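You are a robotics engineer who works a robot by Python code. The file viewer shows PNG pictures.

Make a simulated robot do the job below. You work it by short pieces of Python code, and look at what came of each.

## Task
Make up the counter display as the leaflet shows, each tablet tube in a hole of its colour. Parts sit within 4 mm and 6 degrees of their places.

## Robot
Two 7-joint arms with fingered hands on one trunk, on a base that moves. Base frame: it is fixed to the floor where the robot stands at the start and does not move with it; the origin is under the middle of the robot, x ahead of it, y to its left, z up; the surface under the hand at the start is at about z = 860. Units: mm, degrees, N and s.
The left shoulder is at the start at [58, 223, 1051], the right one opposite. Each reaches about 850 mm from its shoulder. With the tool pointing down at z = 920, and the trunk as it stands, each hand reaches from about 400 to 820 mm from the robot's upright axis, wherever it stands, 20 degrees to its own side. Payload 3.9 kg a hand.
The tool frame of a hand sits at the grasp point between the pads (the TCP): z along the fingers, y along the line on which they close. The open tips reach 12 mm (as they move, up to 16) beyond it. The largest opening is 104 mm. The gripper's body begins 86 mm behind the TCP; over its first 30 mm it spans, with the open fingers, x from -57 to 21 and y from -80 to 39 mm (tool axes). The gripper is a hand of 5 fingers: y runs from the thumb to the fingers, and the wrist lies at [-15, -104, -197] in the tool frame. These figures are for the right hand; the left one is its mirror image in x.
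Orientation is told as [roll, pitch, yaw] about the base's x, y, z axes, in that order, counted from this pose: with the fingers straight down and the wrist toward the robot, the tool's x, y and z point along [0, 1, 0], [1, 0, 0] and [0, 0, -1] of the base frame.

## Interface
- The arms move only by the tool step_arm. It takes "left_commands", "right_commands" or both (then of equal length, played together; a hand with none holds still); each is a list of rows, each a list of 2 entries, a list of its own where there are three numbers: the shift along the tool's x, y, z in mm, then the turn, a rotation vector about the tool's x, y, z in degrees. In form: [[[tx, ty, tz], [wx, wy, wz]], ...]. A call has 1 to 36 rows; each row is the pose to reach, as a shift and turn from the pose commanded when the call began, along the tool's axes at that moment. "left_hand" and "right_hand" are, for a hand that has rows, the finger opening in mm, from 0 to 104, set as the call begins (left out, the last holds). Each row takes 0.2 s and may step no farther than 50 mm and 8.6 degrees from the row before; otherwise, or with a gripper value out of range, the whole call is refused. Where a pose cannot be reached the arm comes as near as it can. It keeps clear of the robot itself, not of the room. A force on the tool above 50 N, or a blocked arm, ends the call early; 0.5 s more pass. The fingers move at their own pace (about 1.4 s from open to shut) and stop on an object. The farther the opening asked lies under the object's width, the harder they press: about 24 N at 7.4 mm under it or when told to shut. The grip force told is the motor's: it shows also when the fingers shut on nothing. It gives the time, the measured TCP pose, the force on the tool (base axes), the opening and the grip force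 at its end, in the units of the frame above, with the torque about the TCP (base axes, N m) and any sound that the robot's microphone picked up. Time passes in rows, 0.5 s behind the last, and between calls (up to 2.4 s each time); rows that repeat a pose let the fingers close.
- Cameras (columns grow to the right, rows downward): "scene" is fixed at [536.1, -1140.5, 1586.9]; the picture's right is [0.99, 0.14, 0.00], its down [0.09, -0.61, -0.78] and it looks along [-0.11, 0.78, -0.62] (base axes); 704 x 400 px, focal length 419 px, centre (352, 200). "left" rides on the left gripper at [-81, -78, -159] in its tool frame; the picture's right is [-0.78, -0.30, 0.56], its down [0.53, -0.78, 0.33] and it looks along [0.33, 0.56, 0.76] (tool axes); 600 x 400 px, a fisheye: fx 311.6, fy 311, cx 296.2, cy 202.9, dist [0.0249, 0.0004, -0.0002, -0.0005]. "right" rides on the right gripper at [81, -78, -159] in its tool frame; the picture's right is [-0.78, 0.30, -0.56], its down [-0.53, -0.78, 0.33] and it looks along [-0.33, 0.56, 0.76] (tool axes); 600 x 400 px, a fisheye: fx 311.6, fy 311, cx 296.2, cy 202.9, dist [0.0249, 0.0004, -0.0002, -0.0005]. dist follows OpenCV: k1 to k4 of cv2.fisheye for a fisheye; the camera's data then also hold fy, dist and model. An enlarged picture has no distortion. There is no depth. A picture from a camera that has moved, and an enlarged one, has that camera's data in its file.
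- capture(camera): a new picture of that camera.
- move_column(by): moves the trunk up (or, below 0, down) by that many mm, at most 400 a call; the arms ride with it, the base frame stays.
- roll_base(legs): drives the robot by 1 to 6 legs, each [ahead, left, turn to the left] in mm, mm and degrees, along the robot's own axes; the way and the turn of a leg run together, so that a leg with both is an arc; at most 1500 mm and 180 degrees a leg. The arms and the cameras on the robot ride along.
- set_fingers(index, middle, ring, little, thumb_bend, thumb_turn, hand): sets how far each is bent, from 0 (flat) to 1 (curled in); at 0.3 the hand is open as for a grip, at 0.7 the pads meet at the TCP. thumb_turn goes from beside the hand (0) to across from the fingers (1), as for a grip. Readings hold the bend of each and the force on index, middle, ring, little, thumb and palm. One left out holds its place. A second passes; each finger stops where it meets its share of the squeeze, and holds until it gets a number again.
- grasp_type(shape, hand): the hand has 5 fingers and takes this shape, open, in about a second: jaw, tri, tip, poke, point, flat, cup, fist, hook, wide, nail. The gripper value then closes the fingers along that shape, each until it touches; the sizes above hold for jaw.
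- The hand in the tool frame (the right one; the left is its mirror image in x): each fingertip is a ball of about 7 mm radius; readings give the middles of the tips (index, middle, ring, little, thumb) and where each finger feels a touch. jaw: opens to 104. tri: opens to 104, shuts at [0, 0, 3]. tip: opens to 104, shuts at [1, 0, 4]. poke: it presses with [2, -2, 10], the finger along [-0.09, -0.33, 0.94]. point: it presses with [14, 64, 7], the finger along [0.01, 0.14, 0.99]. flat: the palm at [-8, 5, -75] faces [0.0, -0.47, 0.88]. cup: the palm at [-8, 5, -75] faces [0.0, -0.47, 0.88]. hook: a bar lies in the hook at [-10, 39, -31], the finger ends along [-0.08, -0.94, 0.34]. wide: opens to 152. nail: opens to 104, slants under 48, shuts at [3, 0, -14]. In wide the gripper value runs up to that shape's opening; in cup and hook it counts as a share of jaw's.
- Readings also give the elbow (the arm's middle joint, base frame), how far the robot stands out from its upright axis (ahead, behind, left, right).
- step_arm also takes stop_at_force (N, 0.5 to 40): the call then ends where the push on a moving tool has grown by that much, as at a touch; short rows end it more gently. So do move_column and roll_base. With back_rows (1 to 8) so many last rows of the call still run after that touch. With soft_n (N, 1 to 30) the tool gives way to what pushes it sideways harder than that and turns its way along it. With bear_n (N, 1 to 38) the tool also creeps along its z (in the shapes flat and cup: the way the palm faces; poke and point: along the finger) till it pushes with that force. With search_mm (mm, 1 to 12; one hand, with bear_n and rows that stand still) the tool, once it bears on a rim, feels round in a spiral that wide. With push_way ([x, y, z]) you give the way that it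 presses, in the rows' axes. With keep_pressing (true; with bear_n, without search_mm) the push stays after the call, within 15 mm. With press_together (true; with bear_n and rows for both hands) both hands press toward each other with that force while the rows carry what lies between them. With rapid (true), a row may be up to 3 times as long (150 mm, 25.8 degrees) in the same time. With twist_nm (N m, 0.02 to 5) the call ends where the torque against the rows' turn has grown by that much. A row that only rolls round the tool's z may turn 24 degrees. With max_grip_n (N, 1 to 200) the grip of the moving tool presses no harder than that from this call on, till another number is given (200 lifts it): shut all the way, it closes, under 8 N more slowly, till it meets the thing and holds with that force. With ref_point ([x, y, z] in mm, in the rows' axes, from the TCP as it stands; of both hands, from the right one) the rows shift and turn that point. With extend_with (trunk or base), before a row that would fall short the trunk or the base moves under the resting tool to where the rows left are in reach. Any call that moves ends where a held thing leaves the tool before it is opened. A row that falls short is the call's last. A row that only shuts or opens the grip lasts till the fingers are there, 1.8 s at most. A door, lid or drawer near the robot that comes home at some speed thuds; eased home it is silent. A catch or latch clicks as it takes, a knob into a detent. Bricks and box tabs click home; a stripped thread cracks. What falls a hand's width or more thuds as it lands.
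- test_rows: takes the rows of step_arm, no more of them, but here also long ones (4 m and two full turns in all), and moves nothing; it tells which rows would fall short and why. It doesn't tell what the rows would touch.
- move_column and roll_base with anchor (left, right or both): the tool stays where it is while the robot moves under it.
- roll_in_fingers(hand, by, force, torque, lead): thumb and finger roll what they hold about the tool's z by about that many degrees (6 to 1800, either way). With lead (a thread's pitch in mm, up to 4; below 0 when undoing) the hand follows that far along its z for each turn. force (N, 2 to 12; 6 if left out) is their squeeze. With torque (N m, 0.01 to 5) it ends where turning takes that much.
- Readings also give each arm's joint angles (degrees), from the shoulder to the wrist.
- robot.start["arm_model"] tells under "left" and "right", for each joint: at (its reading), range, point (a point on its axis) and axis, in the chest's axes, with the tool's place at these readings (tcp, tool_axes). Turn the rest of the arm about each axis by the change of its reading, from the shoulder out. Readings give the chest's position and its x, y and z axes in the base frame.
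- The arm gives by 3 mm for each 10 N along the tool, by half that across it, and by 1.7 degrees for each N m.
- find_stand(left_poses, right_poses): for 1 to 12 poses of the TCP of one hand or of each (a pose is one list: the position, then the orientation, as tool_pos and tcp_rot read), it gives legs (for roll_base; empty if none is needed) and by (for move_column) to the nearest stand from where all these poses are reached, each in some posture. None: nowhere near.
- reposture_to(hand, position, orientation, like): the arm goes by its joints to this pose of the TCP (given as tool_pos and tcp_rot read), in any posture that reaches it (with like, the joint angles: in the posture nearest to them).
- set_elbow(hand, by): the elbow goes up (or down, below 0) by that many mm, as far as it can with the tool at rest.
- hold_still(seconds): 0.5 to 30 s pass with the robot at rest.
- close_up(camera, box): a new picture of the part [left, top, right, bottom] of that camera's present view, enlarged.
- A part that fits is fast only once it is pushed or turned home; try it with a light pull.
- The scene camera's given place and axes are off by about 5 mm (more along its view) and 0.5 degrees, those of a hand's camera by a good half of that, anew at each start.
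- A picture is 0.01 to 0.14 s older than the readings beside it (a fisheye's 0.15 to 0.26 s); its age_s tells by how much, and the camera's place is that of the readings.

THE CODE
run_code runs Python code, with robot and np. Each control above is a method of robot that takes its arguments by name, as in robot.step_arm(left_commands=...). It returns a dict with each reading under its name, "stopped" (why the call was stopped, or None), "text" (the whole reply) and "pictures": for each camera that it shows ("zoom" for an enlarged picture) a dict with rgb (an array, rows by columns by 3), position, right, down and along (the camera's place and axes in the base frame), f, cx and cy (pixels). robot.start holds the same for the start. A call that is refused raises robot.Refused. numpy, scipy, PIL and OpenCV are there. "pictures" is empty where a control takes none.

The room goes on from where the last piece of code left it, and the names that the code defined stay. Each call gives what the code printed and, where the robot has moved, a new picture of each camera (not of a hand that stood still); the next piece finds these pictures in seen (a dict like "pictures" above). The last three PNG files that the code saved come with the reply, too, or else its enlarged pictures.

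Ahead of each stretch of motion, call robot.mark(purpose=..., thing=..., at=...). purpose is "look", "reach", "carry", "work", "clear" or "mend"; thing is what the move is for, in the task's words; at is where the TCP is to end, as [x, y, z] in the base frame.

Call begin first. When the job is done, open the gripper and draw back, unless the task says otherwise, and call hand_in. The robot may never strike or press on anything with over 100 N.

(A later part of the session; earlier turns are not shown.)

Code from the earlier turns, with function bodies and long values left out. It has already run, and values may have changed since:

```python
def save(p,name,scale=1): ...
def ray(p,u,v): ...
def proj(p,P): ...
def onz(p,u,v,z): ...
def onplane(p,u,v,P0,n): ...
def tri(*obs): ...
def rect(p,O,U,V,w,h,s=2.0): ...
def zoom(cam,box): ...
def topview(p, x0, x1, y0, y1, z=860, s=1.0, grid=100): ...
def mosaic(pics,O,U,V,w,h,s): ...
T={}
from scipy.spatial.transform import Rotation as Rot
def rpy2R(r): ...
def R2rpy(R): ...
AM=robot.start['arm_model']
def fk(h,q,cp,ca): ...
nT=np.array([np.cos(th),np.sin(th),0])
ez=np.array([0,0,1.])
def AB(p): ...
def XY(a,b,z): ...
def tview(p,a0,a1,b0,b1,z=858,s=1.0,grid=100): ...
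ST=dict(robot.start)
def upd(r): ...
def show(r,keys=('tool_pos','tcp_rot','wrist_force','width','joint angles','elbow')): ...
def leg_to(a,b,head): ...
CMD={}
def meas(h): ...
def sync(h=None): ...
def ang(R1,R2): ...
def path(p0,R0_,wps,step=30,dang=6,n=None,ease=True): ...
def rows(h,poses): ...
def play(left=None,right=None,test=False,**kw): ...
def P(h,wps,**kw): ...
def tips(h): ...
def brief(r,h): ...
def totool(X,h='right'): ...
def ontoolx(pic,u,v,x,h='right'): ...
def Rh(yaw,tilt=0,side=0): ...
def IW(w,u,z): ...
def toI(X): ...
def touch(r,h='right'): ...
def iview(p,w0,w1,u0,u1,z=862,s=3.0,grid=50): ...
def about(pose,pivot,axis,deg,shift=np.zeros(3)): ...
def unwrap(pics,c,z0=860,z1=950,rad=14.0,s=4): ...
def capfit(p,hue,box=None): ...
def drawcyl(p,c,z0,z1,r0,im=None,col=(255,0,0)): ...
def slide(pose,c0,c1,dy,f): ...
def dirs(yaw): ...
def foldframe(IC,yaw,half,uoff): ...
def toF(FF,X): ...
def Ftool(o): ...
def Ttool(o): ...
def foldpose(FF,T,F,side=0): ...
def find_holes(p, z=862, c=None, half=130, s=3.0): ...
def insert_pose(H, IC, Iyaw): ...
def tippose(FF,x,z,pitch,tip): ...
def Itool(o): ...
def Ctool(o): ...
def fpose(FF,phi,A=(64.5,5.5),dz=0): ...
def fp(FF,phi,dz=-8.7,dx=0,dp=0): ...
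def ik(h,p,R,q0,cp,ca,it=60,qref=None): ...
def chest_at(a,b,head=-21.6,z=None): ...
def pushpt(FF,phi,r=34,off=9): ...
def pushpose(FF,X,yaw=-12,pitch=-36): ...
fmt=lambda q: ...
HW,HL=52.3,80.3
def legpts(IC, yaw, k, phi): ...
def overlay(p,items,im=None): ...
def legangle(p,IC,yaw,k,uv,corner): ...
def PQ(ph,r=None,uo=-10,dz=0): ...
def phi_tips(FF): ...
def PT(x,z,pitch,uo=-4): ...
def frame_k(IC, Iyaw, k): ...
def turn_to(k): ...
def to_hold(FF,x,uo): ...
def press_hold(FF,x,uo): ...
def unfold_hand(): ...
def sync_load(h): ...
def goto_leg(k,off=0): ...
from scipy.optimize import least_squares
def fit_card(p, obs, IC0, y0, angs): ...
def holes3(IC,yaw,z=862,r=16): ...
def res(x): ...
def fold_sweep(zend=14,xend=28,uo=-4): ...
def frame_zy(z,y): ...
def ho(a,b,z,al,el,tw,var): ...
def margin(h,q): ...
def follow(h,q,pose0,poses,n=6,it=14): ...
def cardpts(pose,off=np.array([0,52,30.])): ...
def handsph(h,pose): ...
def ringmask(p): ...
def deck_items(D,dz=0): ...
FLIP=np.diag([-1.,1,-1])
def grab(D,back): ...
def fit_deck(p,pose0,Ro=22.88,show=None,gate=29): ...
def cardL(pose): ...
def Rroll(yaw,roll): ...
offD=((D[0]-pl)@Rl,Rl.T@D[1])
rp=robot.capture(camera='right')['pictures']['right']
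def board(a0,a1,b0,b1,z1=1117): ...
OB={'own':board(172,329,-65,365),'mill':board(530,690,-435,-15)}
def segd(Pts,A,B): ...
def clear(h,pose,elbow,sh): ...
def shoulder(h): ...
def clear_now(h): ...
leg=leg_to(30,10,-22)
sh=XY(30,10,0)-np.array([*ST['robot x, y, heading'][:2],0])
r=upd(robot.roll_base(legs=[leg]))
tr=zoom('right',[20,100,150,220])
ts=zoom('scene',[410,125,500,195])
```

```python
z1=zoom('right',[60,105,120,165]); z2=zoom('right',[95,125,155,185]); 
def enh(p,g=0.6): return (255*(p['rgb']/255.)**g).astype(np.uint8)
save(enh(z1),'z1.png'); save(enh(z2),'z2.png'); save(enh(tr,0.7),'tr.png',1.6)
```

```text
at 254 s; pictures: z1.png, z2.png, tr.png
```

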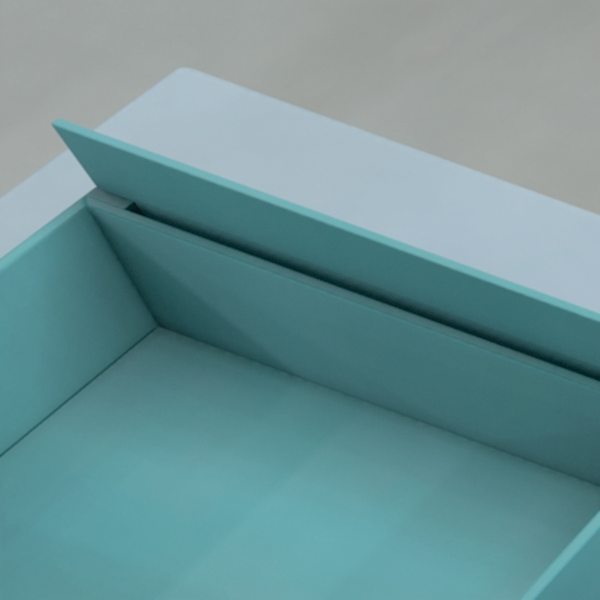

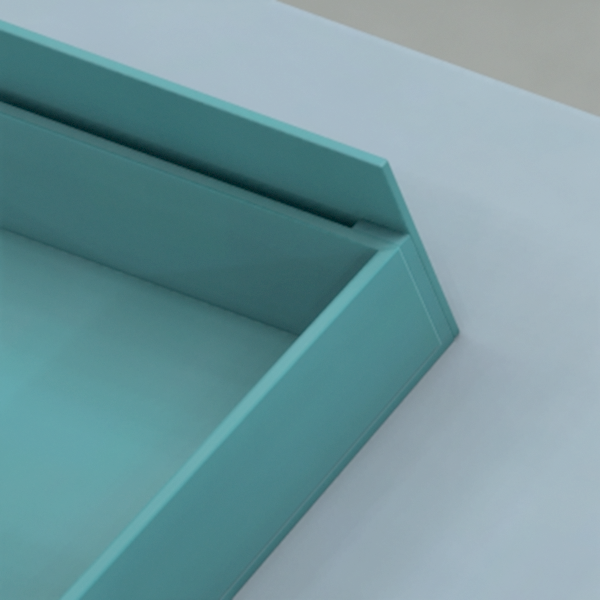

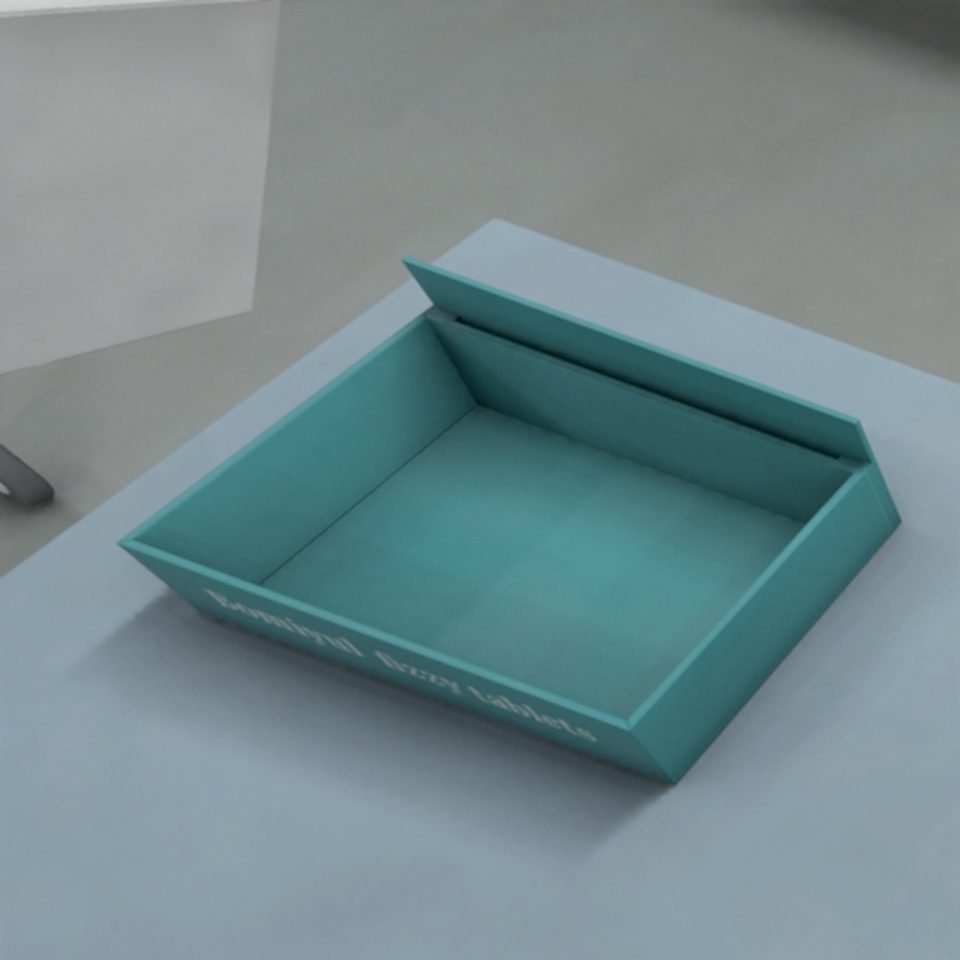

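```python
names=['cx','cy','yaw','hx','hy','h','H','t','xr','fx0','fx1','fy','fz','sy','xs','tb']
x0=np.array([693,3,-21.6,67,94,37,60,3,58,-55,50,82,2,80,60,2.5])
def traypts(x):
    d=dict(zip(names,x)); g=lambda k:d[k]
    hx,hy,h,H,t,xr,fx0,fx1,fy,fz,sy,xs,tb=x[3:16]
    L=dict(FLt=(-hx,hy,h),FRt=(-hx,-hy,h),FLi=(-hx+t,hy-t,h),FRi=(-hx+t,-hy+t,h),FRb=(-hx,-hy,0),FLb=(-hx,hy,0),BRb=(hx,-hy,0),BRHf=(hx-tb,-hy,H),BRHb=(hx,-hy,H),BLHf=(hx-tb,hy,H),BLHb=(hx,hy,H),
      BLi=(xr,hy-t,h),BRi=(xr,-hy+t,h),BLf=(fx1,fy,fz),BRf=(fx1,-fy,fz),FLf=(fx0,fy,fz),FRf=(fx0,-fy,fz),SLf=(xs,sy,h),SLb=(hx-tb,sy,h),SRf=(xs,-sy,h),SRb=(hx-tb,-sy,h),BRm=(hx-tb,-hy,h),BLm=(hx-tb,hy,h))
    w,u=dirs(x[2]); return {k:np.array([x[0],x[1],860.])+v[0]*w+v[1]*u+v[2]*ez for k,v in L.items()}
def camfix(p,c):
    Q=Rot.from_rotvec(np.radians(c[3:])).as_matrix(); q=dict(p); q['position']=p['position']+c[:3]
    for k in('right','down','along'): q[k]=Q@p[k]
    return q
obsR=[(tr,'FLt',73.1,339.4),(tr,'FLi',83,338),(tr,'FRt',393.8,457),(tr,'FRi',392,450),(tr,'FRb',421.9,490),(z2,'BRb',459,336),(z2,'BRHf',385,166),(z2,'BRHb',388,161),(z1,'BLHf',52,124),(z1,'BLHb',57,120),(z1,'BLi',87,205),(z2,'BRi',380,250),(z1,'BLf',160,327),(z1,'SLf',125,209),(z1,'SLb',134,202),(z2,'SRf',353,227),(z2,'SRb',358,220),(z2,'BRm',409,235)]
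obsS=[(ts,'FLt',288,70),(ts,'FRt',162,224),(ts,'BRb',407,357),(ts,'BRHb',424,260),(ts,'BLHb',530,97),(ts,'FLf',292,136),(ts,'BRm',413,293),(ts,'BLi',503,128)]
def res(x):
    Tp=traypts(x[:16]); out=[]
    for ob,c in((obsR,x[16:22]),(obsS,x[22:28])):
        for p,k,u,v in ob: out+=list((proj(camfix(p,c),Tp[k])-[u,v])/p['f']*np.linalg.norm(Tp[k]-p['position'])/0.4)
    return np.r_[out,x[16:19]/2,x[19:22]/0.2,x[22:25]/5,x[25:28]/0.5,(x[12]-2.5)/0.5]
s=least_squares(res,np.r_[x0,np.zeros(12)]); TX=s.x[:16]; cR,cS=s.x[16:22],s.x[22:28]
print(dict(zip(names,TX.round(1)))); print(cR,cS,np.abs(s.fun[:-13]).max()*0.4); print(AB([TX[0],TX[1],860]))
def tray_items(TX):
    Tp=traypts(TX); L=[['FLt','FRt','BRm','BLm','FLt'],['FLi','FRi','BRi','BLi','FLi'],['FLf','FRf','BRf','BLf','FLf'],['SLf','SRf','SRb','SLb','SLf'],['BLm','BLHf','BRHf','BRm'],['FLt','FLb','FRb','BRb','BRHb','BLHb']]
    return [(np.array([Tp[k] for k in l]),(255,255,0)) for l in L]
save(overlay(camfix(tr,cR),tray_items(TX)),'tr.png',1.5); save(overlay(camfix(ts,cS),tray_items(TX)),'ts.png')
```

```text
{'cx': np.float64(690.1), 'cy': np.float64(-0.7), 'yaw': np.float64(-21.7), 'hx': np.float64(68.7), 'hy': np.float64(93.1), 'h': np.float64(37.7), 'H': np.float64(59.3), 't': np.float64(3.0), 'xr': np.float64(59.4), 'fx0': np.float64(-56.8), 'fx1': np.float64(50.7), 'fy': np.float64(81.3), 'fz': np.float64(2.7), 'sy': np.float64(81.1), 'xs': np.float64(62.8), 'tb': np.float64(2.4)}
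[-0.8  0.1 -1.1 -0.1  0.1 -0.1] [ 4.3 -1.6  0.7  0.4  0.5 -0.1] 1.0683236292630003
[641.9 253.4 860. ]
at 254 s; pictures: tr.png, ts.png
```

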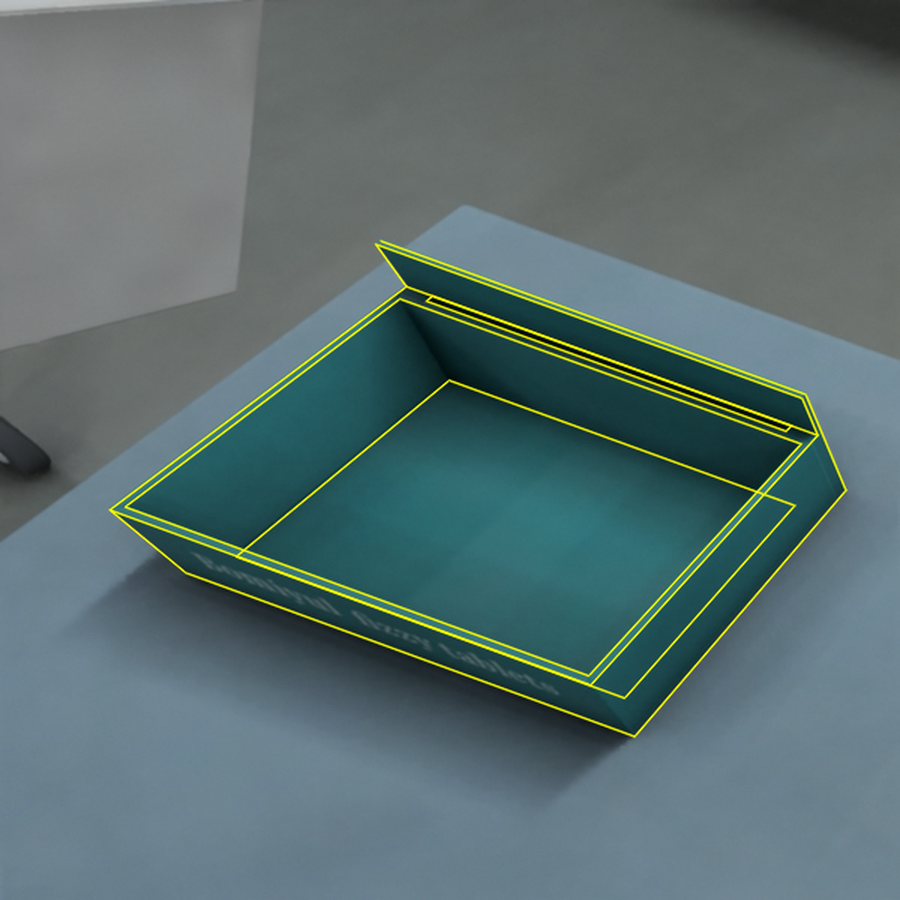

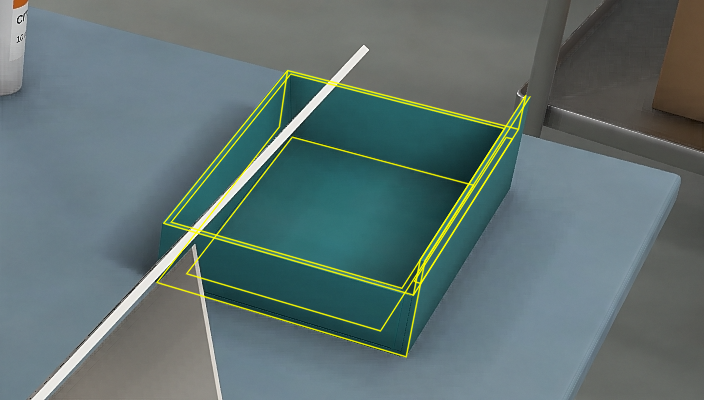

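```python
pl,Rl=meas('left'); D=(pl+Rl@offD[0],Rl@offD[1])
lz=zoom('left',[160,100,460,400]); D,_,e=fit_deck(lz,D,show='lz.png'); offD=((D[0]-pl)@Rl,Rl.T@D[1])
print(e,offD[0],np.degrees(Rot.from_matrix(offD[1]@FLIP).as_rotvec()))
def trayframe(TX):
    w,u=dirs(TX[2]); return np.array([TX[0],TX[1],860.]),w,u
TO,tw_,tu_=trayframe(TX)
def Dtarget(z,dw=0,du=0): return (TO+tw_*(-3.05+dw)+tu_*du+ez*(z-860),np.stack([-tu_,tw_,ez],1))
def hand_for(Dp,off): R=Dp[1]@off[1].T; return (Dp[0]-R@off[0],R)
hov=hand_for(Dtarget(985),offD); fin=hand_for(Dtarget(908.7),offD); print(R2rpy(hov[1]),AB(hov[0]),AB(fin[0]))
cp,ca=np.array(ST['chest position']),np.array(ST['chest axes']); q=np.array(ST['left_joint angles']); print(q,AB(ST['left_elbow']))
mid=(hov[0]*0.8+pl*0.2+ez*40,hov[1]@Rot.from_rotvec(Rot.from_matrix(hov[1].T@Rl).as_rotvec()*0.25).as_matrix())
ps=path(pl,Rl,[mid,hov],step=32,dang=5)
for pp in ps[::2]+[hov,fin]:
    q,e,pts=ik('left',*pp,q,cp,ca,it=25); print(AB(pp[0]).round(),q.round(),AB(pts[3]).round(),clear('left',pp,pts[3],pts[1])['own'],'wrist',AB(pts[5]).round())
print(len(ps),play(left=ps+[fin],test=True))
```

```text
0.2701926756471341 [ -3.   -2.  -14.3] [21.  18.3  4. ]
[-19.8 -19.9 -14.1] [645.9 252.3 972.1] [645.9 252.3 895.8]
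[  80.6   28.   -48.9  107.7   53.3 -112.7   57.4] [ 340.7  372.3 1237.8]
[ 522.  135. 1212.] [100.  39. -78. 108.  68. -91.  67.] [ 307.  424. 1325.] (151, 165, 177) wrist [ 414.  153. 1407.]
[ 543.  155. 1180.] [ 99.  44. -84. 109.  64. -81.  69.] [ 290.  447. 1314.] (151, 158, 178) wrist [ 424.  180. 1368.]
[ 569.  180. 1140.] [ 90.  49. -82. 109.  55. -72.  69.] [ 275.  467. 1277.] (134, 122, 174) wrist [ 438.  215. 1317.]
[ 598.  207. 1095.] [ 79.  52. -78. 106.  46. -61.  68.] [ 257.  481. 1236.] (119, 79, 139) wrist [ 453.  252. 1259.]
[ 623.  231. 1050.] [ 68.  54. -73. 101.  38. -50.  69.] [ 242.  486. 1199.] (109, 37, 111) wrist [ 467.  283. 1200.]
[ 637.  244. 1004.] [ 58.  52. -69.  96.  30. -41.  70.] [ 231.  482. 1167.] (100, 0, 97) wrist [ 473.  300. 1145.]
[646. 252. 972.] [ 52.  50. -65.  91.  25. -35.  71.] [ 224.  475. 1142.] (90, -16, 99) wrist [ 477.  312. 1106.]
[646. 252. 972.] [ 50.  50. -62.  91.  26. -35.  69.] [ 222.  473. 1136.] (88, -17, 99) wrist [ 477.  312. 1106.]
[646. 252. 896.] [ 41.  44. -59.  82.  17. -27.  70.] [ 216.  450. 1095.] (61, -17, 122) wrist [ 477.  312. 1030.]
13 every row is in reach
left fingertips at the last pose, as now bent (base frame): [[696.0, -7.0, 895.0], [680.0, 28.0, 940.0], [682.0, 46.0, 942.0], [682.0, 58.0, 942.0], [685.0, -2.0, 891.0]]
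at 254 s; pictures: scene, lz.png
```

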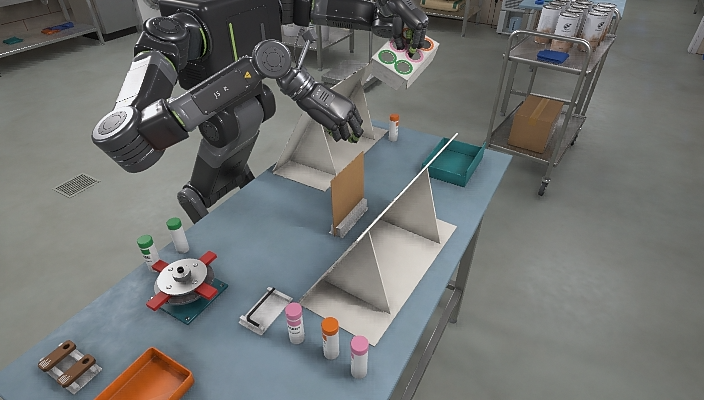

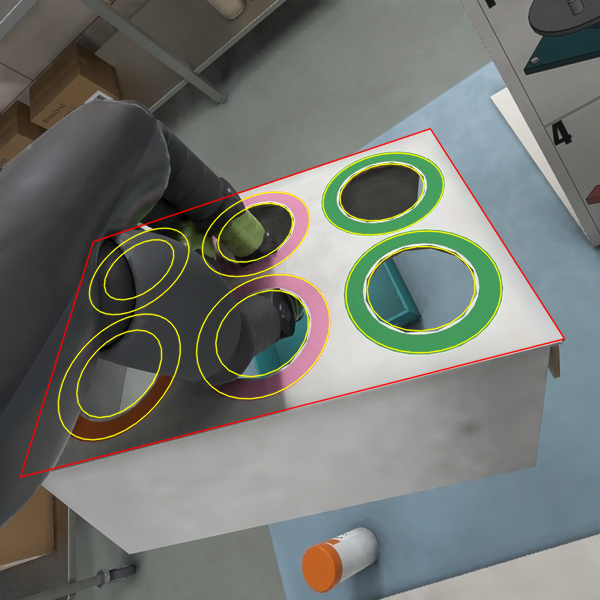

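```python
def swivel_scan(h,pose,q0,cp,ca,step=4,n=40):
    lo,hi=np.array(AM[h]['range']).T; out=[]
    q0,e,pts=ik(h,*pose,q0,cp,ca,it=40)
    for sgn in(-1,1):
        q=q0.copy(); L=[]
        for i in range(n):
            for k in range(4):
                pp,RR,pts,axs=fk(h,q,cp,ca); u,_,vt=np.linalg.svd(RR); RR=u@vt
                J=np.vstack([np.cross(axs,pp-pts).T/200,axs.T]); e=np.r_[(pose[0]-pp)/200,Rot.from_matrix(pose[1]@RR.T).as_rotvec()]
                dq=np.degrees(np.linalg.pinv(J,1e-3)@e)
                if k==0:
                    nv=np.linalg.svd(J)[2][-1]; 
                    if i==0: nv*=np.sign(nv[2])*sgn
                    elif nv@prev<0: nv=-nv
                    prev=nv; dq=dq+nv*step
                q=q+dq
            if (q<lo).any() or (q>hi).any(): break
            L.append((q.copy(),fk(h,q,cp,ca)[2]))
        out=L[::-1]+[(q0,fk(h,q0,cp,ca)[2])] if sgn<0 else out+L
    return out
for nm,pp in(('hov',hov),('fin',fin)):
    for q_,pts in swivel_scan('left',pp,q,cp,ca,step=12,n=14):
        print(nm,q_.round(),AB(pts[3]).round(),clear('left',pp,pts[3],pts[1])['own'])
```

```text
hov [ 103.   41. -144.   91.   -9.  -27.  152.] [ 298.  437. 1316.] (149, 54, 99)
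hov [ 100.   43. -138.   91.   -5.  -27.  144.] [ 290.  449. 1302.] (142, 48, 99)
hov [  97.   46. -132.   91.   -1.  -27.  135.] [ 283.  458. 1287.] (136, 42, 99)
hov [  93.   48. -125.   91.    3.  -27.  127.] [ 276.  466. 1272.] (130, 36, 99)
hov [  88.   50. -119.   91.    7.  -27.  119.] [ 269.  472. 1257.] (124, 29, 99)
hov [  84.   51. -112.   91.   10.  -28.  112.] [ 262.  477. 1242.] (119, 23, 99)
hov [  79.   52. -104.   91.   14.  -28.  104.] [ 256.  480. 1226.] (113, 17, 99)
hov [ 74.  53. -97.  91.  17. -29.  97.] [ 249.  482. 1210.] (109, 10, 99)
hov [ 68.  53. -89.  91.  19. -30.  91.] [ 243.  483. 1194.] (104, 4, 99)
hov [ 63.  53. -81.  91.  22. -32.  84.] [ 237.  482. 1177.] (100, -3, 99)
hov [ 57.  52. -73.  91.  24. -33.  77.] [ 231.  480. 1160.] (96, -9, 99)
hov [ 52.  50. -65.  91.  25. -35.  71.] [ 224.  475. 1142.] (90, -15, 99)
hov [ 47.  49. -57.  91.  27. -36.  65.] [ 218.  469. 1124.] (83, -21, 99)
hov [ 42.  46. -49.  91.  28. -39.  58.] [ 213.  460. 1104.] (73, -24, 99)
hov [ 37.  43. -41.  91.  29. -41.  51.] [ 207.  447. 1084.] (60, -28, 99)
hov [ 33.  39. -33.  91.  29. -43.  44.] [ 202.  432. 1064.] (45, -33, 99)
hov [ 30.  34. -26.  91.  29. -46.  37.] [ 198.  412. 1044.] (28, -41, 99)
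hov [ 28.  29. -18.  91.  28. -49.  30.] [ 195.  389. 1026.] (11, -48, 99)
hov [ 26.  24. -11.  91.  27. -52.  23.] [ 194.  362. 1011.] (0, -46, 99)
hov [ 25.  18.  -5.  91.  25. -55.  16.] [194. 333. 999.] (-6, -51, 99)
hov [ 25.  12.   2.  91.  23. -57.   9.] [197. 301. 991.] (-13, -47, 99)
hov [ 26.   6.   8.  91.  21. -60.   2.] [201. 269. 988.] (-18, -44, 99)
hov [ 27.  -1.  15.  91.  18. -62.  -6.] [208. 236. 989.] (-21, -47, 99)
hov [ 29.  -6.  21.  91.  16. -64. -13.] [216. 205. 996.] (-26, -48, 99)
hov [ 31. -12.  28.  91.  13. -66. -20.] [ 225.  176. 1006.] (-27, -47, 99)
hov [ 34. -17.  35.  91.  10. -67. -27.] [ 235.  150. 1021.] (-28, -44, 99)
hov [ 38. -21.  43.  91.   6. -68. -33.] [ 246.  128. 1039.] (-28, -44, 99)
fin [  93.   35. -147.   82.  -23.  -31.  169.] [ 321.  410. 1270.] (99, 25, 122)
fin [  90.   38. -140.   82.  -21.  -29.  161.] [ 311.  424. 1257.] (93, 17, 122)
fin [  86.   41. -133.   82.  -18.  -28.  153.] [ 301.  435. 1243.] (87, 10, 122)
fin [  83.   43. -126.   82.  -15.  -27.  145.] [ 292.  445. 1230.] (83, 3, 122)
fin [  79.   45. -119.   82.  -12.  -26.  137.] [ 283.  452. 1216.] (79, -2, 122)
fin [  75.   46. -112.   82.   -8.  -25.  129.] [ 274.  457. 1202.] (77, -7, 122)
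fin [  70.   47. -105.   82.   -5.  -25.  121.] [ 266.  461. 1188.] (75, -10, 122)
fin [ 66.  48. -98.  82.  -1. -25. 113.] [ 258.  463. 1175.] (74, -12, 122)
fin [ 61.  48. -91.  82.   2. -25. 105.] [ 250.  464. 1161.] (74, -12, 122)
fin [ 57.  48. -84.  82.   6. -25.  97.] [ 242.  463. 1147.] (73, -11, 122)
fin [ 52.  47. -77.  82.   9. -25.  90.] [ 235.  462. 1133.] (71, -12, 122)
fin [ 48.  46. -70.  82.  13. -26.  82.] [ 227.  458. 1118.] (68, -13, 122)
fin [ 44.  45. -62.  82.  16. -27.  74.] [ 219.  453. 1103.] (64, -16, 122)
fin [ 39.  43. -55.  82.  19. -28.  66.] [ 212.  447. 1088.] (58, -18, 122)
fin [ 35.  41. -48.  82.  21. -29.  58.] [ 205.  438. 1072.] (50, -23, 122)
fin [ 32.  38. -41.  82.  23. -31.  50.] [ 198.  426. 1056.] (41, -29, 122)
fin [ 29.  35. -34.  82.  25. -33.  42.] [ 191.  412. 1039.] (30, -35, 122)
fin [ 26.  31. -26.  82.  26. -35.  35.] [ 186.  394. 1024.] (20, -46, 122)
fin [ 24.  26. -19.  82.  27. -37.  27.] [ 181.  373. 1009.] (11, -43, 122)
fin [ 22.  21. -12.  82.  27. -40.  19.] [178. 350. 997.] (6, -42, 122)
fin [ 21.  16.  -5.  82.  27. -42.  11.] [177. 323. 987.] (2, -46, 122)
fin [ 21.  11.   1.  82.  26. -45.   3.] [179. 295. 980.] (-2, -44, 122)
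fin [ 22.   5.   8.  82.  25. -48.  -4.] [182. 266. 977.] (-7, -41, 122)
fin [ 23.  -0.  15.  82.  23. -50. -12.] [188. 237. 979.] (-10, -43, 122)
fin [ 25.  -6.  22.  82.  21. -52. -19.] [196. 209. 984.] (-16, -48, 122)
fin [ 27. -11.  30.  82.  18. -54. -26.] [205. 182. 993.] (-18, -49, 122)
fin [ 30. -15.  37.  82.  16. -56. -33.] [ 217.  159. 1005.] (-21, -48, 122)
fin [ 34. -19.  45.  82.  13. -58. -39.] [ 229.  138. 1021.] (-23, -43, 122)
at 254 s; pictures: none, as the robot has not moved
```

```python
def partial(Dp,off,fx,fy=1):
    rv=Rot.from_matrix(off[1]@FLIP).as_rotvec()*np.array([fx,fy,1]); return hand_for(Dp,(off[0],Rot.from_rotvec(rv).as_matrix()@FLIP))
for head,a_,b_ in((-22,31,11),(-40,31,11),(-55,31,11),(-70,31,11),(-55,45,25)):
    c_,A_=chest_at(a_,b_,head)
    for fx in(1,0.6):
        pp=partial(Dtarget(908.7),offD,fx)
        L=swivel_scan('left',pp,np.array([70,45,-90,90,0,-30,100.]),c_,A_,step=12,n=14)
        print(head,a_,b_,fx,'sh',AB(L[0][1][1]).round(),[(int(AB(pts[3])[2]),)+tuple(int(v) for v in clear('left',pp,pts[3],pts[1])['own'][:2]) for q_,pts in L[::2] if AB(pts[3])[2]>1080 and AB(pts[3])[1]>300])
```

```text
-22 31 11 1 sh [  42.  235. 1273.] [(1261, 95, 19), (1234, 84, 5), (1206, 77, -6), (1179, 74, -12), (1151, 73, -12), (1123, 69, -13), (1093, 60, -18)]
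-22 31 11 0.6 sh [  42.  235. 1273.] [(1281, 108, 42), (1263, 98, 32), (1243, 89, 21), (1221, 81, 11), (1195, 74, 1), (1166, 69, -8), (1133, 63, -11), (1098, 50, -16)]
-40 31 11 1 sh [ 111.  220. 1273.] [(1263, 97, 36), (1240, 88, 25), (1221, 82, 18), (1203, 78, 12), (1184, 75, 7), (1164, 73, 4), (1139, 72, 3), (1108, 67, -1)]
-40 31 11 0.6 sh [ 111.  220. 1273.] [(1273, 105, 52), (1252, 96, 42), (1233, 88, 33), (1215, 82, 26), (1197, 77, 19), (1177, 72, 13), (1152, 68, 7), (1120, 63, 4)]
-55 31 11 1 sh [ 162.  193. 1273.] [(1257, 90, 38), (1259, 91, 39), (1260, 92, 39), (1260, 92, 40), (1261, 92, 40), (1262, 93, 41), (1263, 93, 41), (1265, 94, 43), (1273, 99, 47), (1299, 114, 65)]
-55 31 11 0.6 sh [ 162.  193. 1273.] [(1257, 93, 48), (1262, 95, 50), (1265, 97, 52), (1267, 98, 53), (1270, 99, 55), (1273, 101, 56), (1277, 103, 59), (1286, 108, 63), (1305, 119, 74)]
-70 31 11 1 sh [ 205.  152. 1273.] [(1116, 54, -24), (1146, 57, -17), (1176, 59, -12), (1209, 66, 2), (1245, 81, 23), (1277, 100, 46), (1299, 112, 63)]
-70 31 11 0.6 sh [ 205.  152. 1273.] [(1093, 39, -27), (1139, 50, -15), (1176, 56, -4), (1207, 66, 11), (1235, 78, 27), (1262, 92, 44), (1288, 108, 61), (1309, 118, 75)]
-55 45 25 1 sh [ 176.  207. 1273.] [(1257, 90, 47), (1258, 90, 48), (1259, 91, 48), (1259, 91, 48), (1259, 91, 48), (1260, 91, 49), (1261, 92, 49), (1262, 92, 50), (1267, 95, 53), (1291, 108, 67)]
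-55 45 25 0.6 sh [ 176.  207. 1273.] [(1257, 92, 57), (1262, 94, 59), (1265, 96, 60), (1267, 97, 61), (1270, 98, 63), (1273, 100, 64), (1277, 102, 66), (1285, 106, 71), (1306, 117, 82)]
at 254 s; pictures: none, as the robot has not moved
```

```python
for z,pitch,roll in((1000,0,-10),(905,0,-10),(905,0,0),(905,-8,-10)):
    Rv=Rot.from_rotvec(nT*np.radians(roll)).as_matrix()@Rh(-18,-pitch); pp=(XY(640,253,z),Rv)
    L=swivel_scan('left',pp,np.array([70,45,-90,90,0,-50,90.]),cp,ca,step=12,n=14)
    print(z,pitch,roll,'wrist',AB(L[0][1][5]).round(),[(int(AB(pts[3])[2]),)+tuple(int(v) for v in clear('left',pp,pts[3],pts[1])['own'][:2]) for q_,pts in L[::2] if AB(pts[3])[2]>1080 and AB(pts[3])[1]>250])
```

```text
1000 0 -10 wrist [ 535.  296. 1193.] [(1351, 172, 128), (1311, 146, 108), (1269, 119, 85), (1228, 92, 61), (1187, 63, 33), (1145, 36, 1), (1104, 2, -35)]
905 0 -10 wrist [ 535.  296. 1098.] [(1294, 118, 76), (1259, 94, 54), (1221, 71, 31), (1182, 50, 7), (1143, 35, -15), (1104, 16, -28)]
905 0 0 wrist [ 535.  262. 1102.] [(1299, 121, 83), (1262, 91, 60), (1222, 62, 32), (1181, 36, 3), (1140, 18, -27), (1100, -1, -43)]
905 -8 -10 wrist [ 563.  300. 1110.] [(1300, 122, 94), (1275, 101, 77), (1242, 76, 54), (1207, 50, 29), (1170, 26, 3), (1133, 7, -24), (1098, -15, -42)]
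at 254 s; pictures: none, as the robot has not moved
```

```python
Rv=Rot.from_rotvec(nT*np.radians(-8)).as_matrix()@Rh(-19.5,0); hov=(XY(640,253,1012),Rv)
q0=np.array(ST['left_joint angles'])
L=swivel_scan('left',hov,np.array([90,45,-110,90,0,-50,110.]),cp,ca,step=4,n=20)
qT,pts=min(L,key=lambda t:abs(t[1][3][2]-1330)); print(qT.round(1),AB(pts[3]))
for f in np.linspace(0,1,9):
    pp,RR,pts,_=fk('left',q0+(qT-q0)*f,cp,ca); u_,_,vt=np.linalg.svd(RR); RR=u_@vt
    print(f,AB(pp).round(),R2rpy(RR).round(),AB(pts[3]).round(),clear('left',(pp,RR),pts[3],pts[1]),cardL((pp,RR))[:,2].min().round())
```

```text
[ 106.    40.  -129.2   82.6   78.   -33.    60. ] [ 298.7  431.9 1333.1]
0.0 [ 512.  128. 1225.] [  0.  -0. -22.] [ 338.  374. 1238.] {'own': (61, 69, 175), 'mill': (471, 392, 220)} 1155.0
0.125 [ 529.  110. 1197.] [  1.   1. -25.] [ 337.  379. 1252.] {'own': (76, 84, 176), 'mill': (482, 357, 185)} 1127.0
0.25 [ 545.  101. 1166.] [  1.   2. -27.] [ 334.  386. 1265.] {'own': (89, 97, 179), 'mill': (492, 322, 155)} 1095.0
0.375 [ 560.  102. 1133.] [  0.   3. -29.] [ 331.  392. 1278.] {'own': (102, 111, 182), 'mill': (504, 290, 135)} 1063.0
0.5 [ 576.  113. 1101.] [ -1.   4. -29.] [ 326.  400. 1290.] {'own': (115, 123, 190), 'mill': (516, 266, 127)} 1032.0
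0.625 [ 592.  134. 1071.] [ -3.   4. -27.] [ 321.  407. 1301.] {'own': (127, 129, 186), 'mill': (529, 252, 137)} 1004.0
0.75 [ 609.  165. 1046.] [ -4.   4. -25.] [ 314.  415. 1313.] {'own': (139, 130, 181), 'mill': (543, 253, 163)} 980.0
0.875 [ 625.  205. 1026.] [ -6.   2. -23.] [ 307.  423. 1323.] {'own': (150, 127, 178), 'mill': (557, 270, 199)} 963.0
1.0 [ 640.  253. 1012.] [ -8.   0. -20.] [ 299.  432. 1333.] {'own': (161, 124, 175), 'mill': (571, 302, 225)} 952.0
at 254 s; pictures: none, as the robot has not moved
```

```python
robot.mark(purpose='carry',thing='insert card into the tray',at=XY(639,253,900).tolist())
r=upd(robot.reposture_to(hand='left',position=hov[0].tolist(),orientation=R2rpy(hov[1]).tolist(),like=qT.tolist())); sync('left'); brief(r,'left'); touch(r,'left')
print(r['left_joint angles'],AB(r['left_elbow']),clear_now('left'),r['chest position'])
def deck_now(show='lz.png'):
    global offD
    pl,Rl=meas('left'); lz=zoom('left',[160,100,460,400]); best=None
    for rv in (np.degrees(Rot.from_matrix(offD[1]@FLIP).as_rotvec()),[0,0,0],[10,10,2]):
        D0=(pl+Rl@offD[0],Rl@Rot.from_rotvec(np.radians(rv)).as_matrix()@FLIP); x=fit_deck(lz,D0,gate=34); x=fit_deck(lz,x[0])
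        if best is None or x[2]<best[2]: best=x
    D,_,e=fit_deck(lz,best[0],show=show); offD=((D[0]-pl)@Rl,Rl.T@D[1])
    print('fit',round(e,2),'in tool',offD[0],np.degrees(Rot.from_matrix(offD[1]@FLIP).as_rotvec()),'| in tray (w,u,z)',(D[0]-TO)@np.stack([tw_,tu_,ez],1),'rot (about -u,w,z)',np.degrees(Rot.from_matrix(Dtarget(0)[1].T@D[1]).as_rotvec()))
    return D
D=deck_now()
```

```text
stopped: None | t 257.6 | pos [687.8, -0.6, 1011.4] rot [-8.0, 0.4, -19.6] F [0.8, 1.4, -0.3] T [0.01, 0.01, 0.0] w 0.0 ff [1.9, 0.1, 0.0, 0.1, 2.7, 0.1]
   touch [[-2.2, 2.4, -16.1], None, None, None, [-1.0, -9.4, -23.2]] 
   tips [[-1.8, 3.9, 4.3], [9.0, -3.1, -56.0], [24.7, -4.9, -63.1], [36.6, -7.4, -68.3], [0.0, -6.9, 3.2]] grip 4.4 bend [0.69, 0.99, 1.0, 1.0, 0.71, 1.0]
[102.7, 42.2, -122.8, 83.2, 75.1, -36.8, 58.9] [ 295.2  441.8 1316.7] {'own': (151, 115, 175), 'mill': (574, 302, 225)} [8.0, 11.1, 1272.9]
fit 0.33 in tool [ -2.8  -1.1 -18.3] [33.1  9.1  5.6] | in tray (w,u,z) [ -3.1  -1.  169.9] rot (about -u,w,z) [-33.    0.7  -5.8]
at 258 s; pictures: scene, left, lz.png
```

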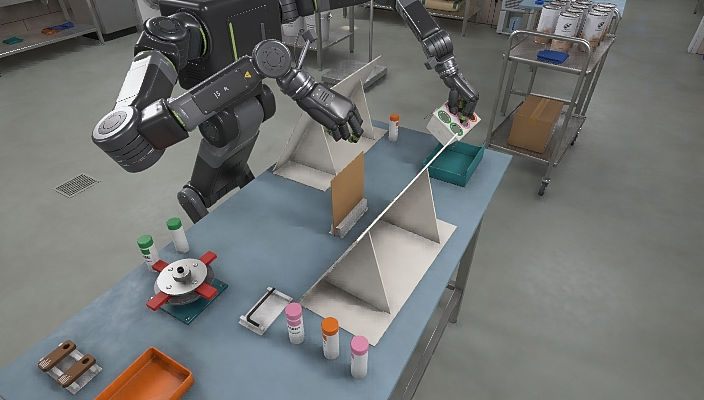

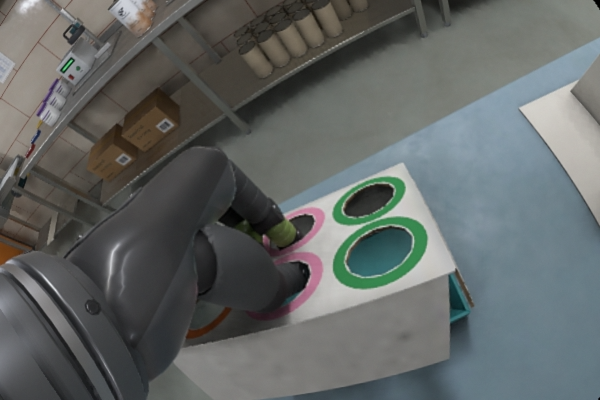

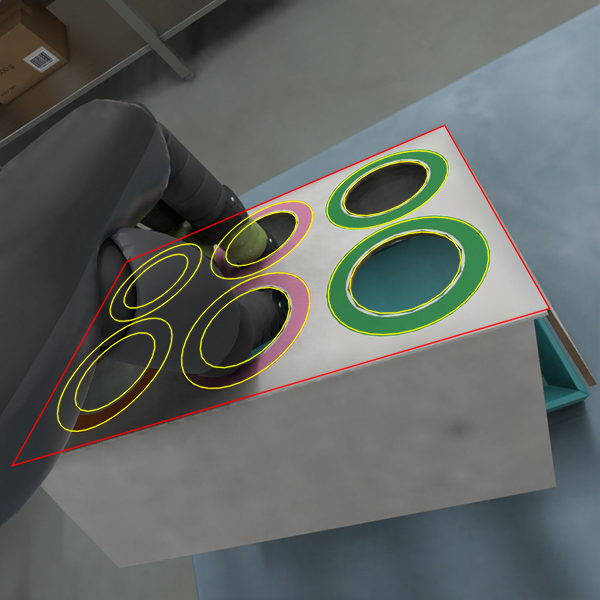

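```python
r=play(left=[CMD['left']]*3,left_hand=6); brief(r,'left'); touch(r,'left'); D=deck_now()
```

```text
stopped: None | t 259.4 | pos [687.7, -0.7, 1011.4] rot [-8.0, 0.4, -19.6] F [0.2, -0.1, 0.2] T [0.02, 0.02, 0.01] w 5.7 ff [0.1, 0.1, 0.0, 0.0, 0.1, 0.2]
    ["left joints allow a turn about the tool's z of: [10.0, -110.0]"]
   touch None 
   tips [[-0.8, 9.5, 4.0], [9.3, -2.7, -54.8], [24.7, -4.7, -61.2], [36.8, -7.4, -67.2], [0.5, -11.7, 2.3]] grip 0.1 bend [0.67, 0.98, 0.99, 1.0, 0.67, 1.0]
fit 0.27 in tool [-1.2  1.5 -5.7] [14.8  8.1  3.3] | in tray (w,u,z) [ -0.6  -1.2 157.2] rot (about -u,w,z) [-14.9  -0.1  -2.2]
at 259 s; pictures: scene, left, lz.png
```

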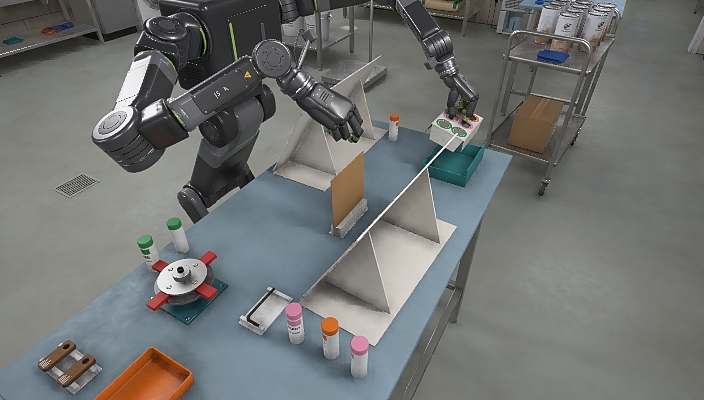

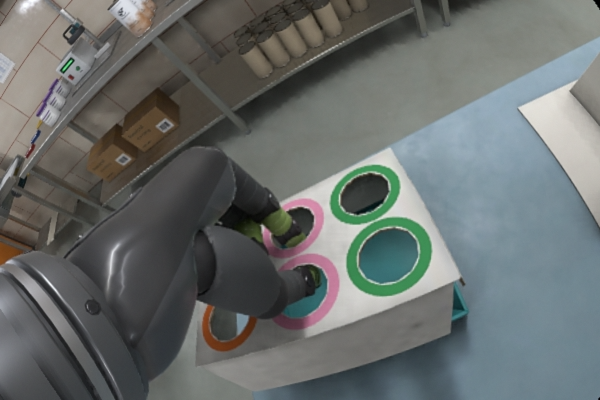

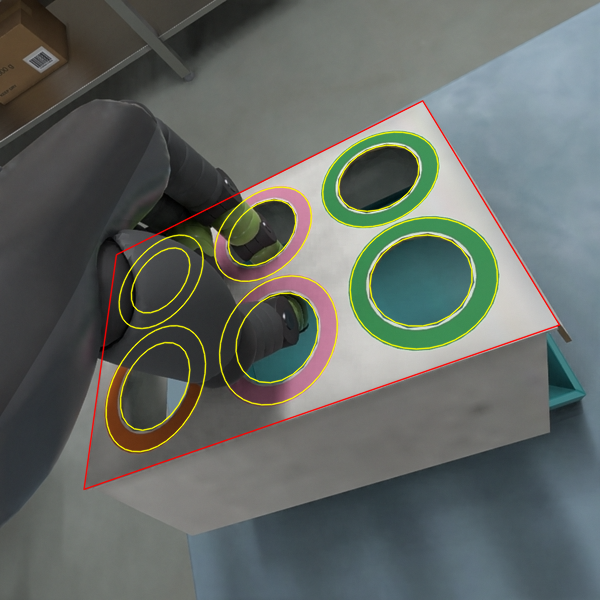

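```python
def Dtilt(z,dw,du,tilt):
    c,R=Dtarget(z,dw,du); return (c,R@Rot.from_rotvec([-np.radians(tilt),0,0]).as_matrix())
pre=hand_for(Dtilt(958,5,1,6),offD); fin=hand_for(Dtilt(912,0,0,6),offD); print(R2rpy(pre[1]),AB(pre[0]))
q=np.array(ST['left_joint angles']); cp,ca=np.array(ST['chest position']),np.array(ST['chest axes'])
ps=P('left',[pre],step=14,dang=3)
for pp in ps[::2]+[pre,fin]:
    q,e,pts=ik('left',*pp,q,cp,ca,it=10); print(AB(pp[0]).round(),q.round(),AB(pts[3]).round(),clear('left',pp,pts[3],pts[1])['own'])
t=play(left=ps+[fin],test=True); print(t)
if t.startswith('every'):
    r=play(left=ps+[pre]); brief(r,'left'); print(r['left_joint angles'],AB(r['left_elbow']),clear_now('left')); D=deck_now()
    tr2=zoom('right',[20,80,170,230]); ts2=zoom('scene',[405,110,505,195])
    def insert_items(D,angs=(88,89,84,86)):
        c,R=D; it=deck_items(D)
        for out,h,half,A in(([0,1,0],HW,HL,angs[0]),([-1,0,0],HL,HW,angs[1]),([0,-1,0],HW,HL,angs[2]),([1,0,0],HL,HW,angs[3])):
            out=np.array(out,float); al=np.cross([0,0,1],out); d=out*np.cos(np.radians(A))-ez*np.sin(np.radians(A)); o=out*(h+1)-ez*1
            it.append((c+np.array([o+al*(half-3),o+45*d+al*(half-13.3),o+45*d-al*(half-13.3),o-al*(half-3)])@R.T,(255,0,255)))
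        return it
    save(overlay(camfix(tr2,cR),tray_items(TX)[:2]+insert_items(D)),'tr.png',1.4); save(overlay(camfix(ts2,cS),tray_items(TX)[:2]+insert_items(D)),'ts.png',1.3)
```

```text
[ -8.3  -8.5 -17.4] [643.1 254.7 952. ]
[ 640.  253. 1004.] [ 102.   42. -123.   83.   72.  -35.   62.] [ 296.  441. 1314.] (148, 110, 168)
[641. 254. 982.] [  99.   42. -124.   85.   59.  -32.   73.] [ 296.  442. 1301.] (138, 90, 149)
[643. 254. 959.] [  94.   43. -122.   85.   46.  -32.   83.] [ 296.  445. 1281.] (123, 66, 134)
[643. 255. 952.] [  92.   43. -121.   85.   42.  -32.   86.] [ 295.  446. 1274.] (118, 58, 130)
[638. 254. 906.] [  85.   42. -119.   82.   34.  -30.   92.] [ 298.  440. 1243.] (90, 29, 129)
every row is in reach
left fingertips at the last pose, as now bent (base frame): [[696.0, -3.0, 904.0], [682.0, 20.0, 959.0], [684.0, 37.0, 962.0], [686.0, 50.0, 966.0], [676.0, 4.0, 902.0]]
stopped: None | t 261.3 | pos [692.7, 0.8, 953.1] rot [-8.2, -8.8, -17.3] F [-0.2, 0.7, 0.0] T [-0.01, 0.02, -0.01] w 5.7 ff [0.1, 0.0, 0.0, 0.0, 0.0, 0.1]
    ["left joints allow a turn about the tool's z of: [30.0, -120.0]"]
[90.1, 44.8, -116.8, 86.2, 41.3, -33.9, 83.8] [ 291.2  453.  1263.9] {'own': (114, 53, 130), 'mill': (565, 291, 212)}
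fit 0.3 in tool [-1.4  0.1 -4.8] [15.3  7.   3.4] | in tray (w,u,z) [ 1.3  1.6 98.1] rot (about -u,w,z) [-6.1 -1.1 -0.1]
at 261 s; pictures: scene, left, lz.png, tr.png, ts.png
```

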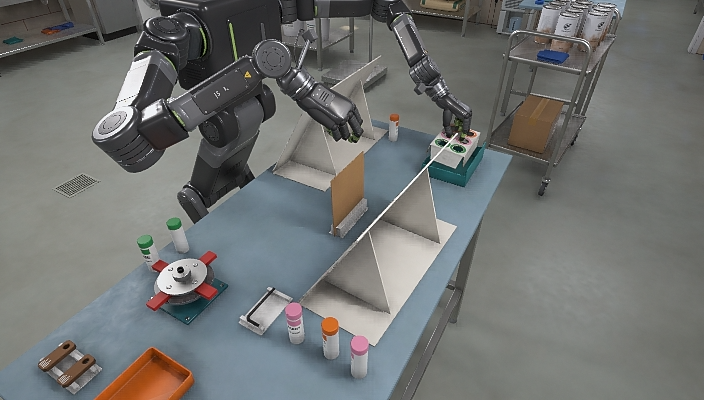

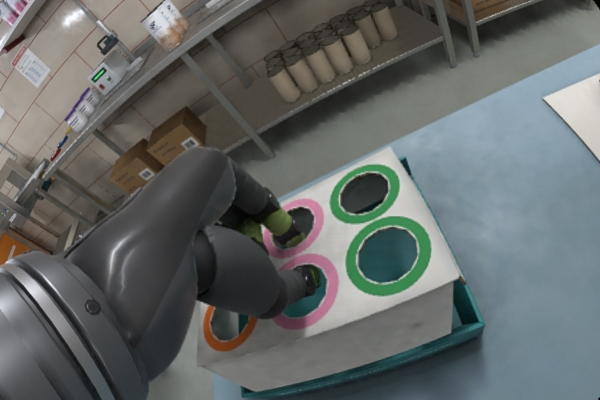

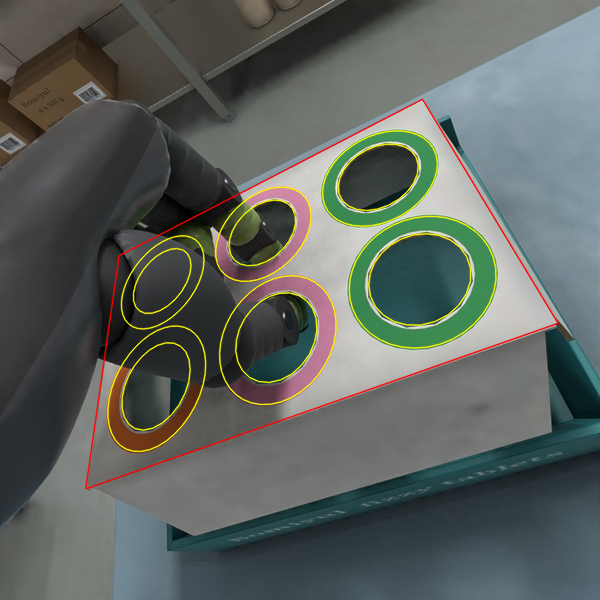

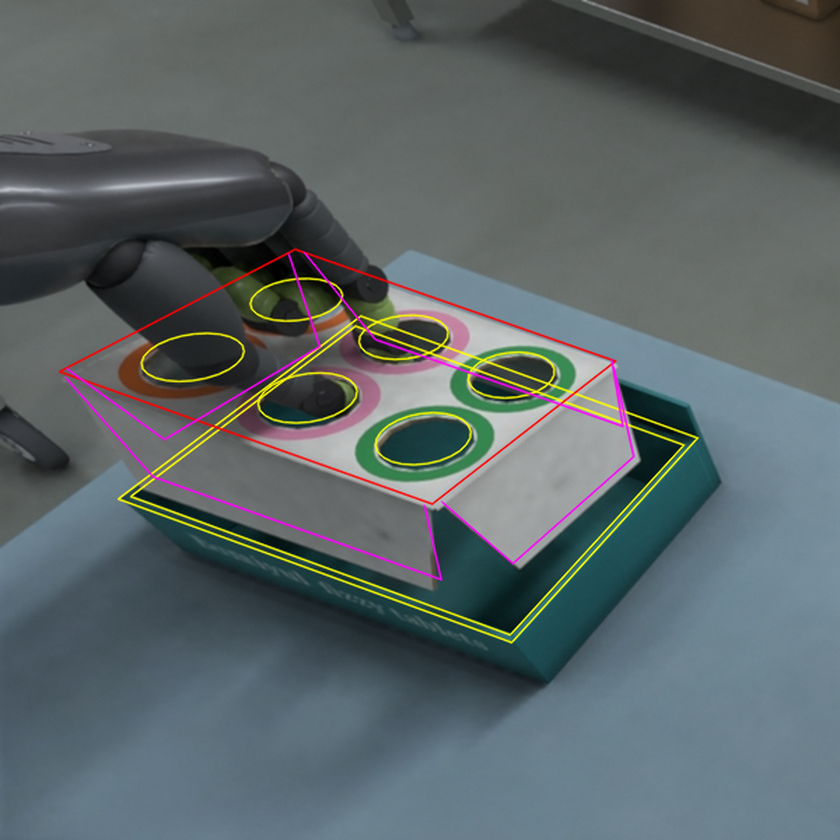

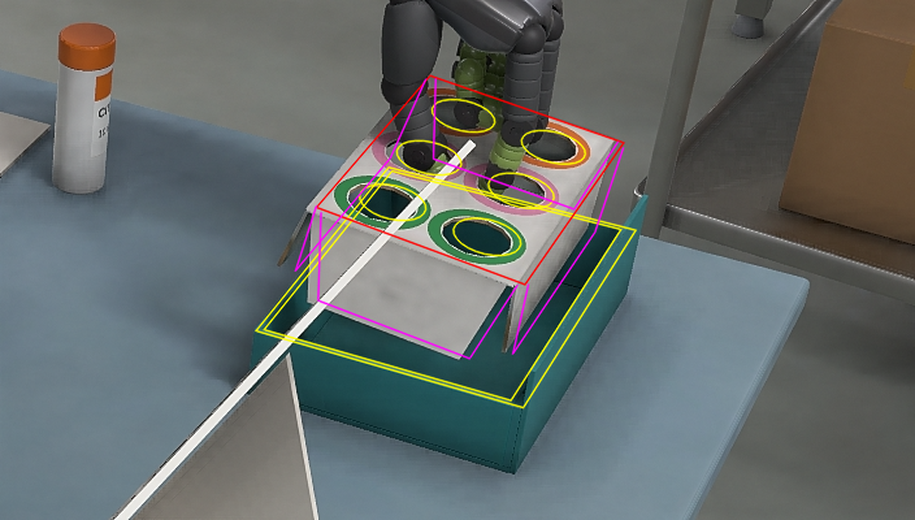

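```python
TB=np.stack([tw_,tu_,ez],1)
def inT(X): return (np.asarray(X)-TO)@TB-np.array([-3.05,0,0])
R_,S_=camfix(tr2,cR),camfix(ts2,cS)
for nm,r_,s_ in [('near foot R',(435,590),(278,266)),('end foot near',(519,569),(307,302)),('end foot far',(640,461),(461,359)),('deck near R',(436,508),(308,208)),('deck far R',(617,364),(516,285))]:
    X,e=tri((R_,r_[0]/1.4,r_[1]/1.4),(S_,s_[0]/1.3,s_[1]/1.3)); print(nm,inT(X),e)
print('model deck corners',inT(deck_items(D)[-1][0][:4]))
print('far foot R (scene, at u=-66)',inT(onplane(S_,505/1.3,352/1.3,TO+tu_*-66,tu_)))
lz2=zoom('left',[200,260,500,400]); save(overlay(lz2,tray_items(TX)+insert_items(D,(88,89,78,86))),'lz.png',1.6)
```

```text
near foot R [-65.2 -71.3  63.4] [0.4 0.4]
end foot near [-42.2 -90.   60.1] [0.5 0.5]
end foot far [ 35.8 -89.7  51.8] [0.1 0.1]
deck near R [-49.8 -83.1 106.5] [0.4 0.4]
deck far R [ 53.6 -82.5  95. ] [0.5 0.5]
model deck corners [[ 56.3 -78.8  94. ]
 [-47.7 -78.5 105.1]
 [-47.6  82.  102.1]
 [ 56.4  81.8  91. ]]
far foot R (scene, at u=-66) [ 50.3 -66.   46.9]
at 261 s; pictures: lz.png
```

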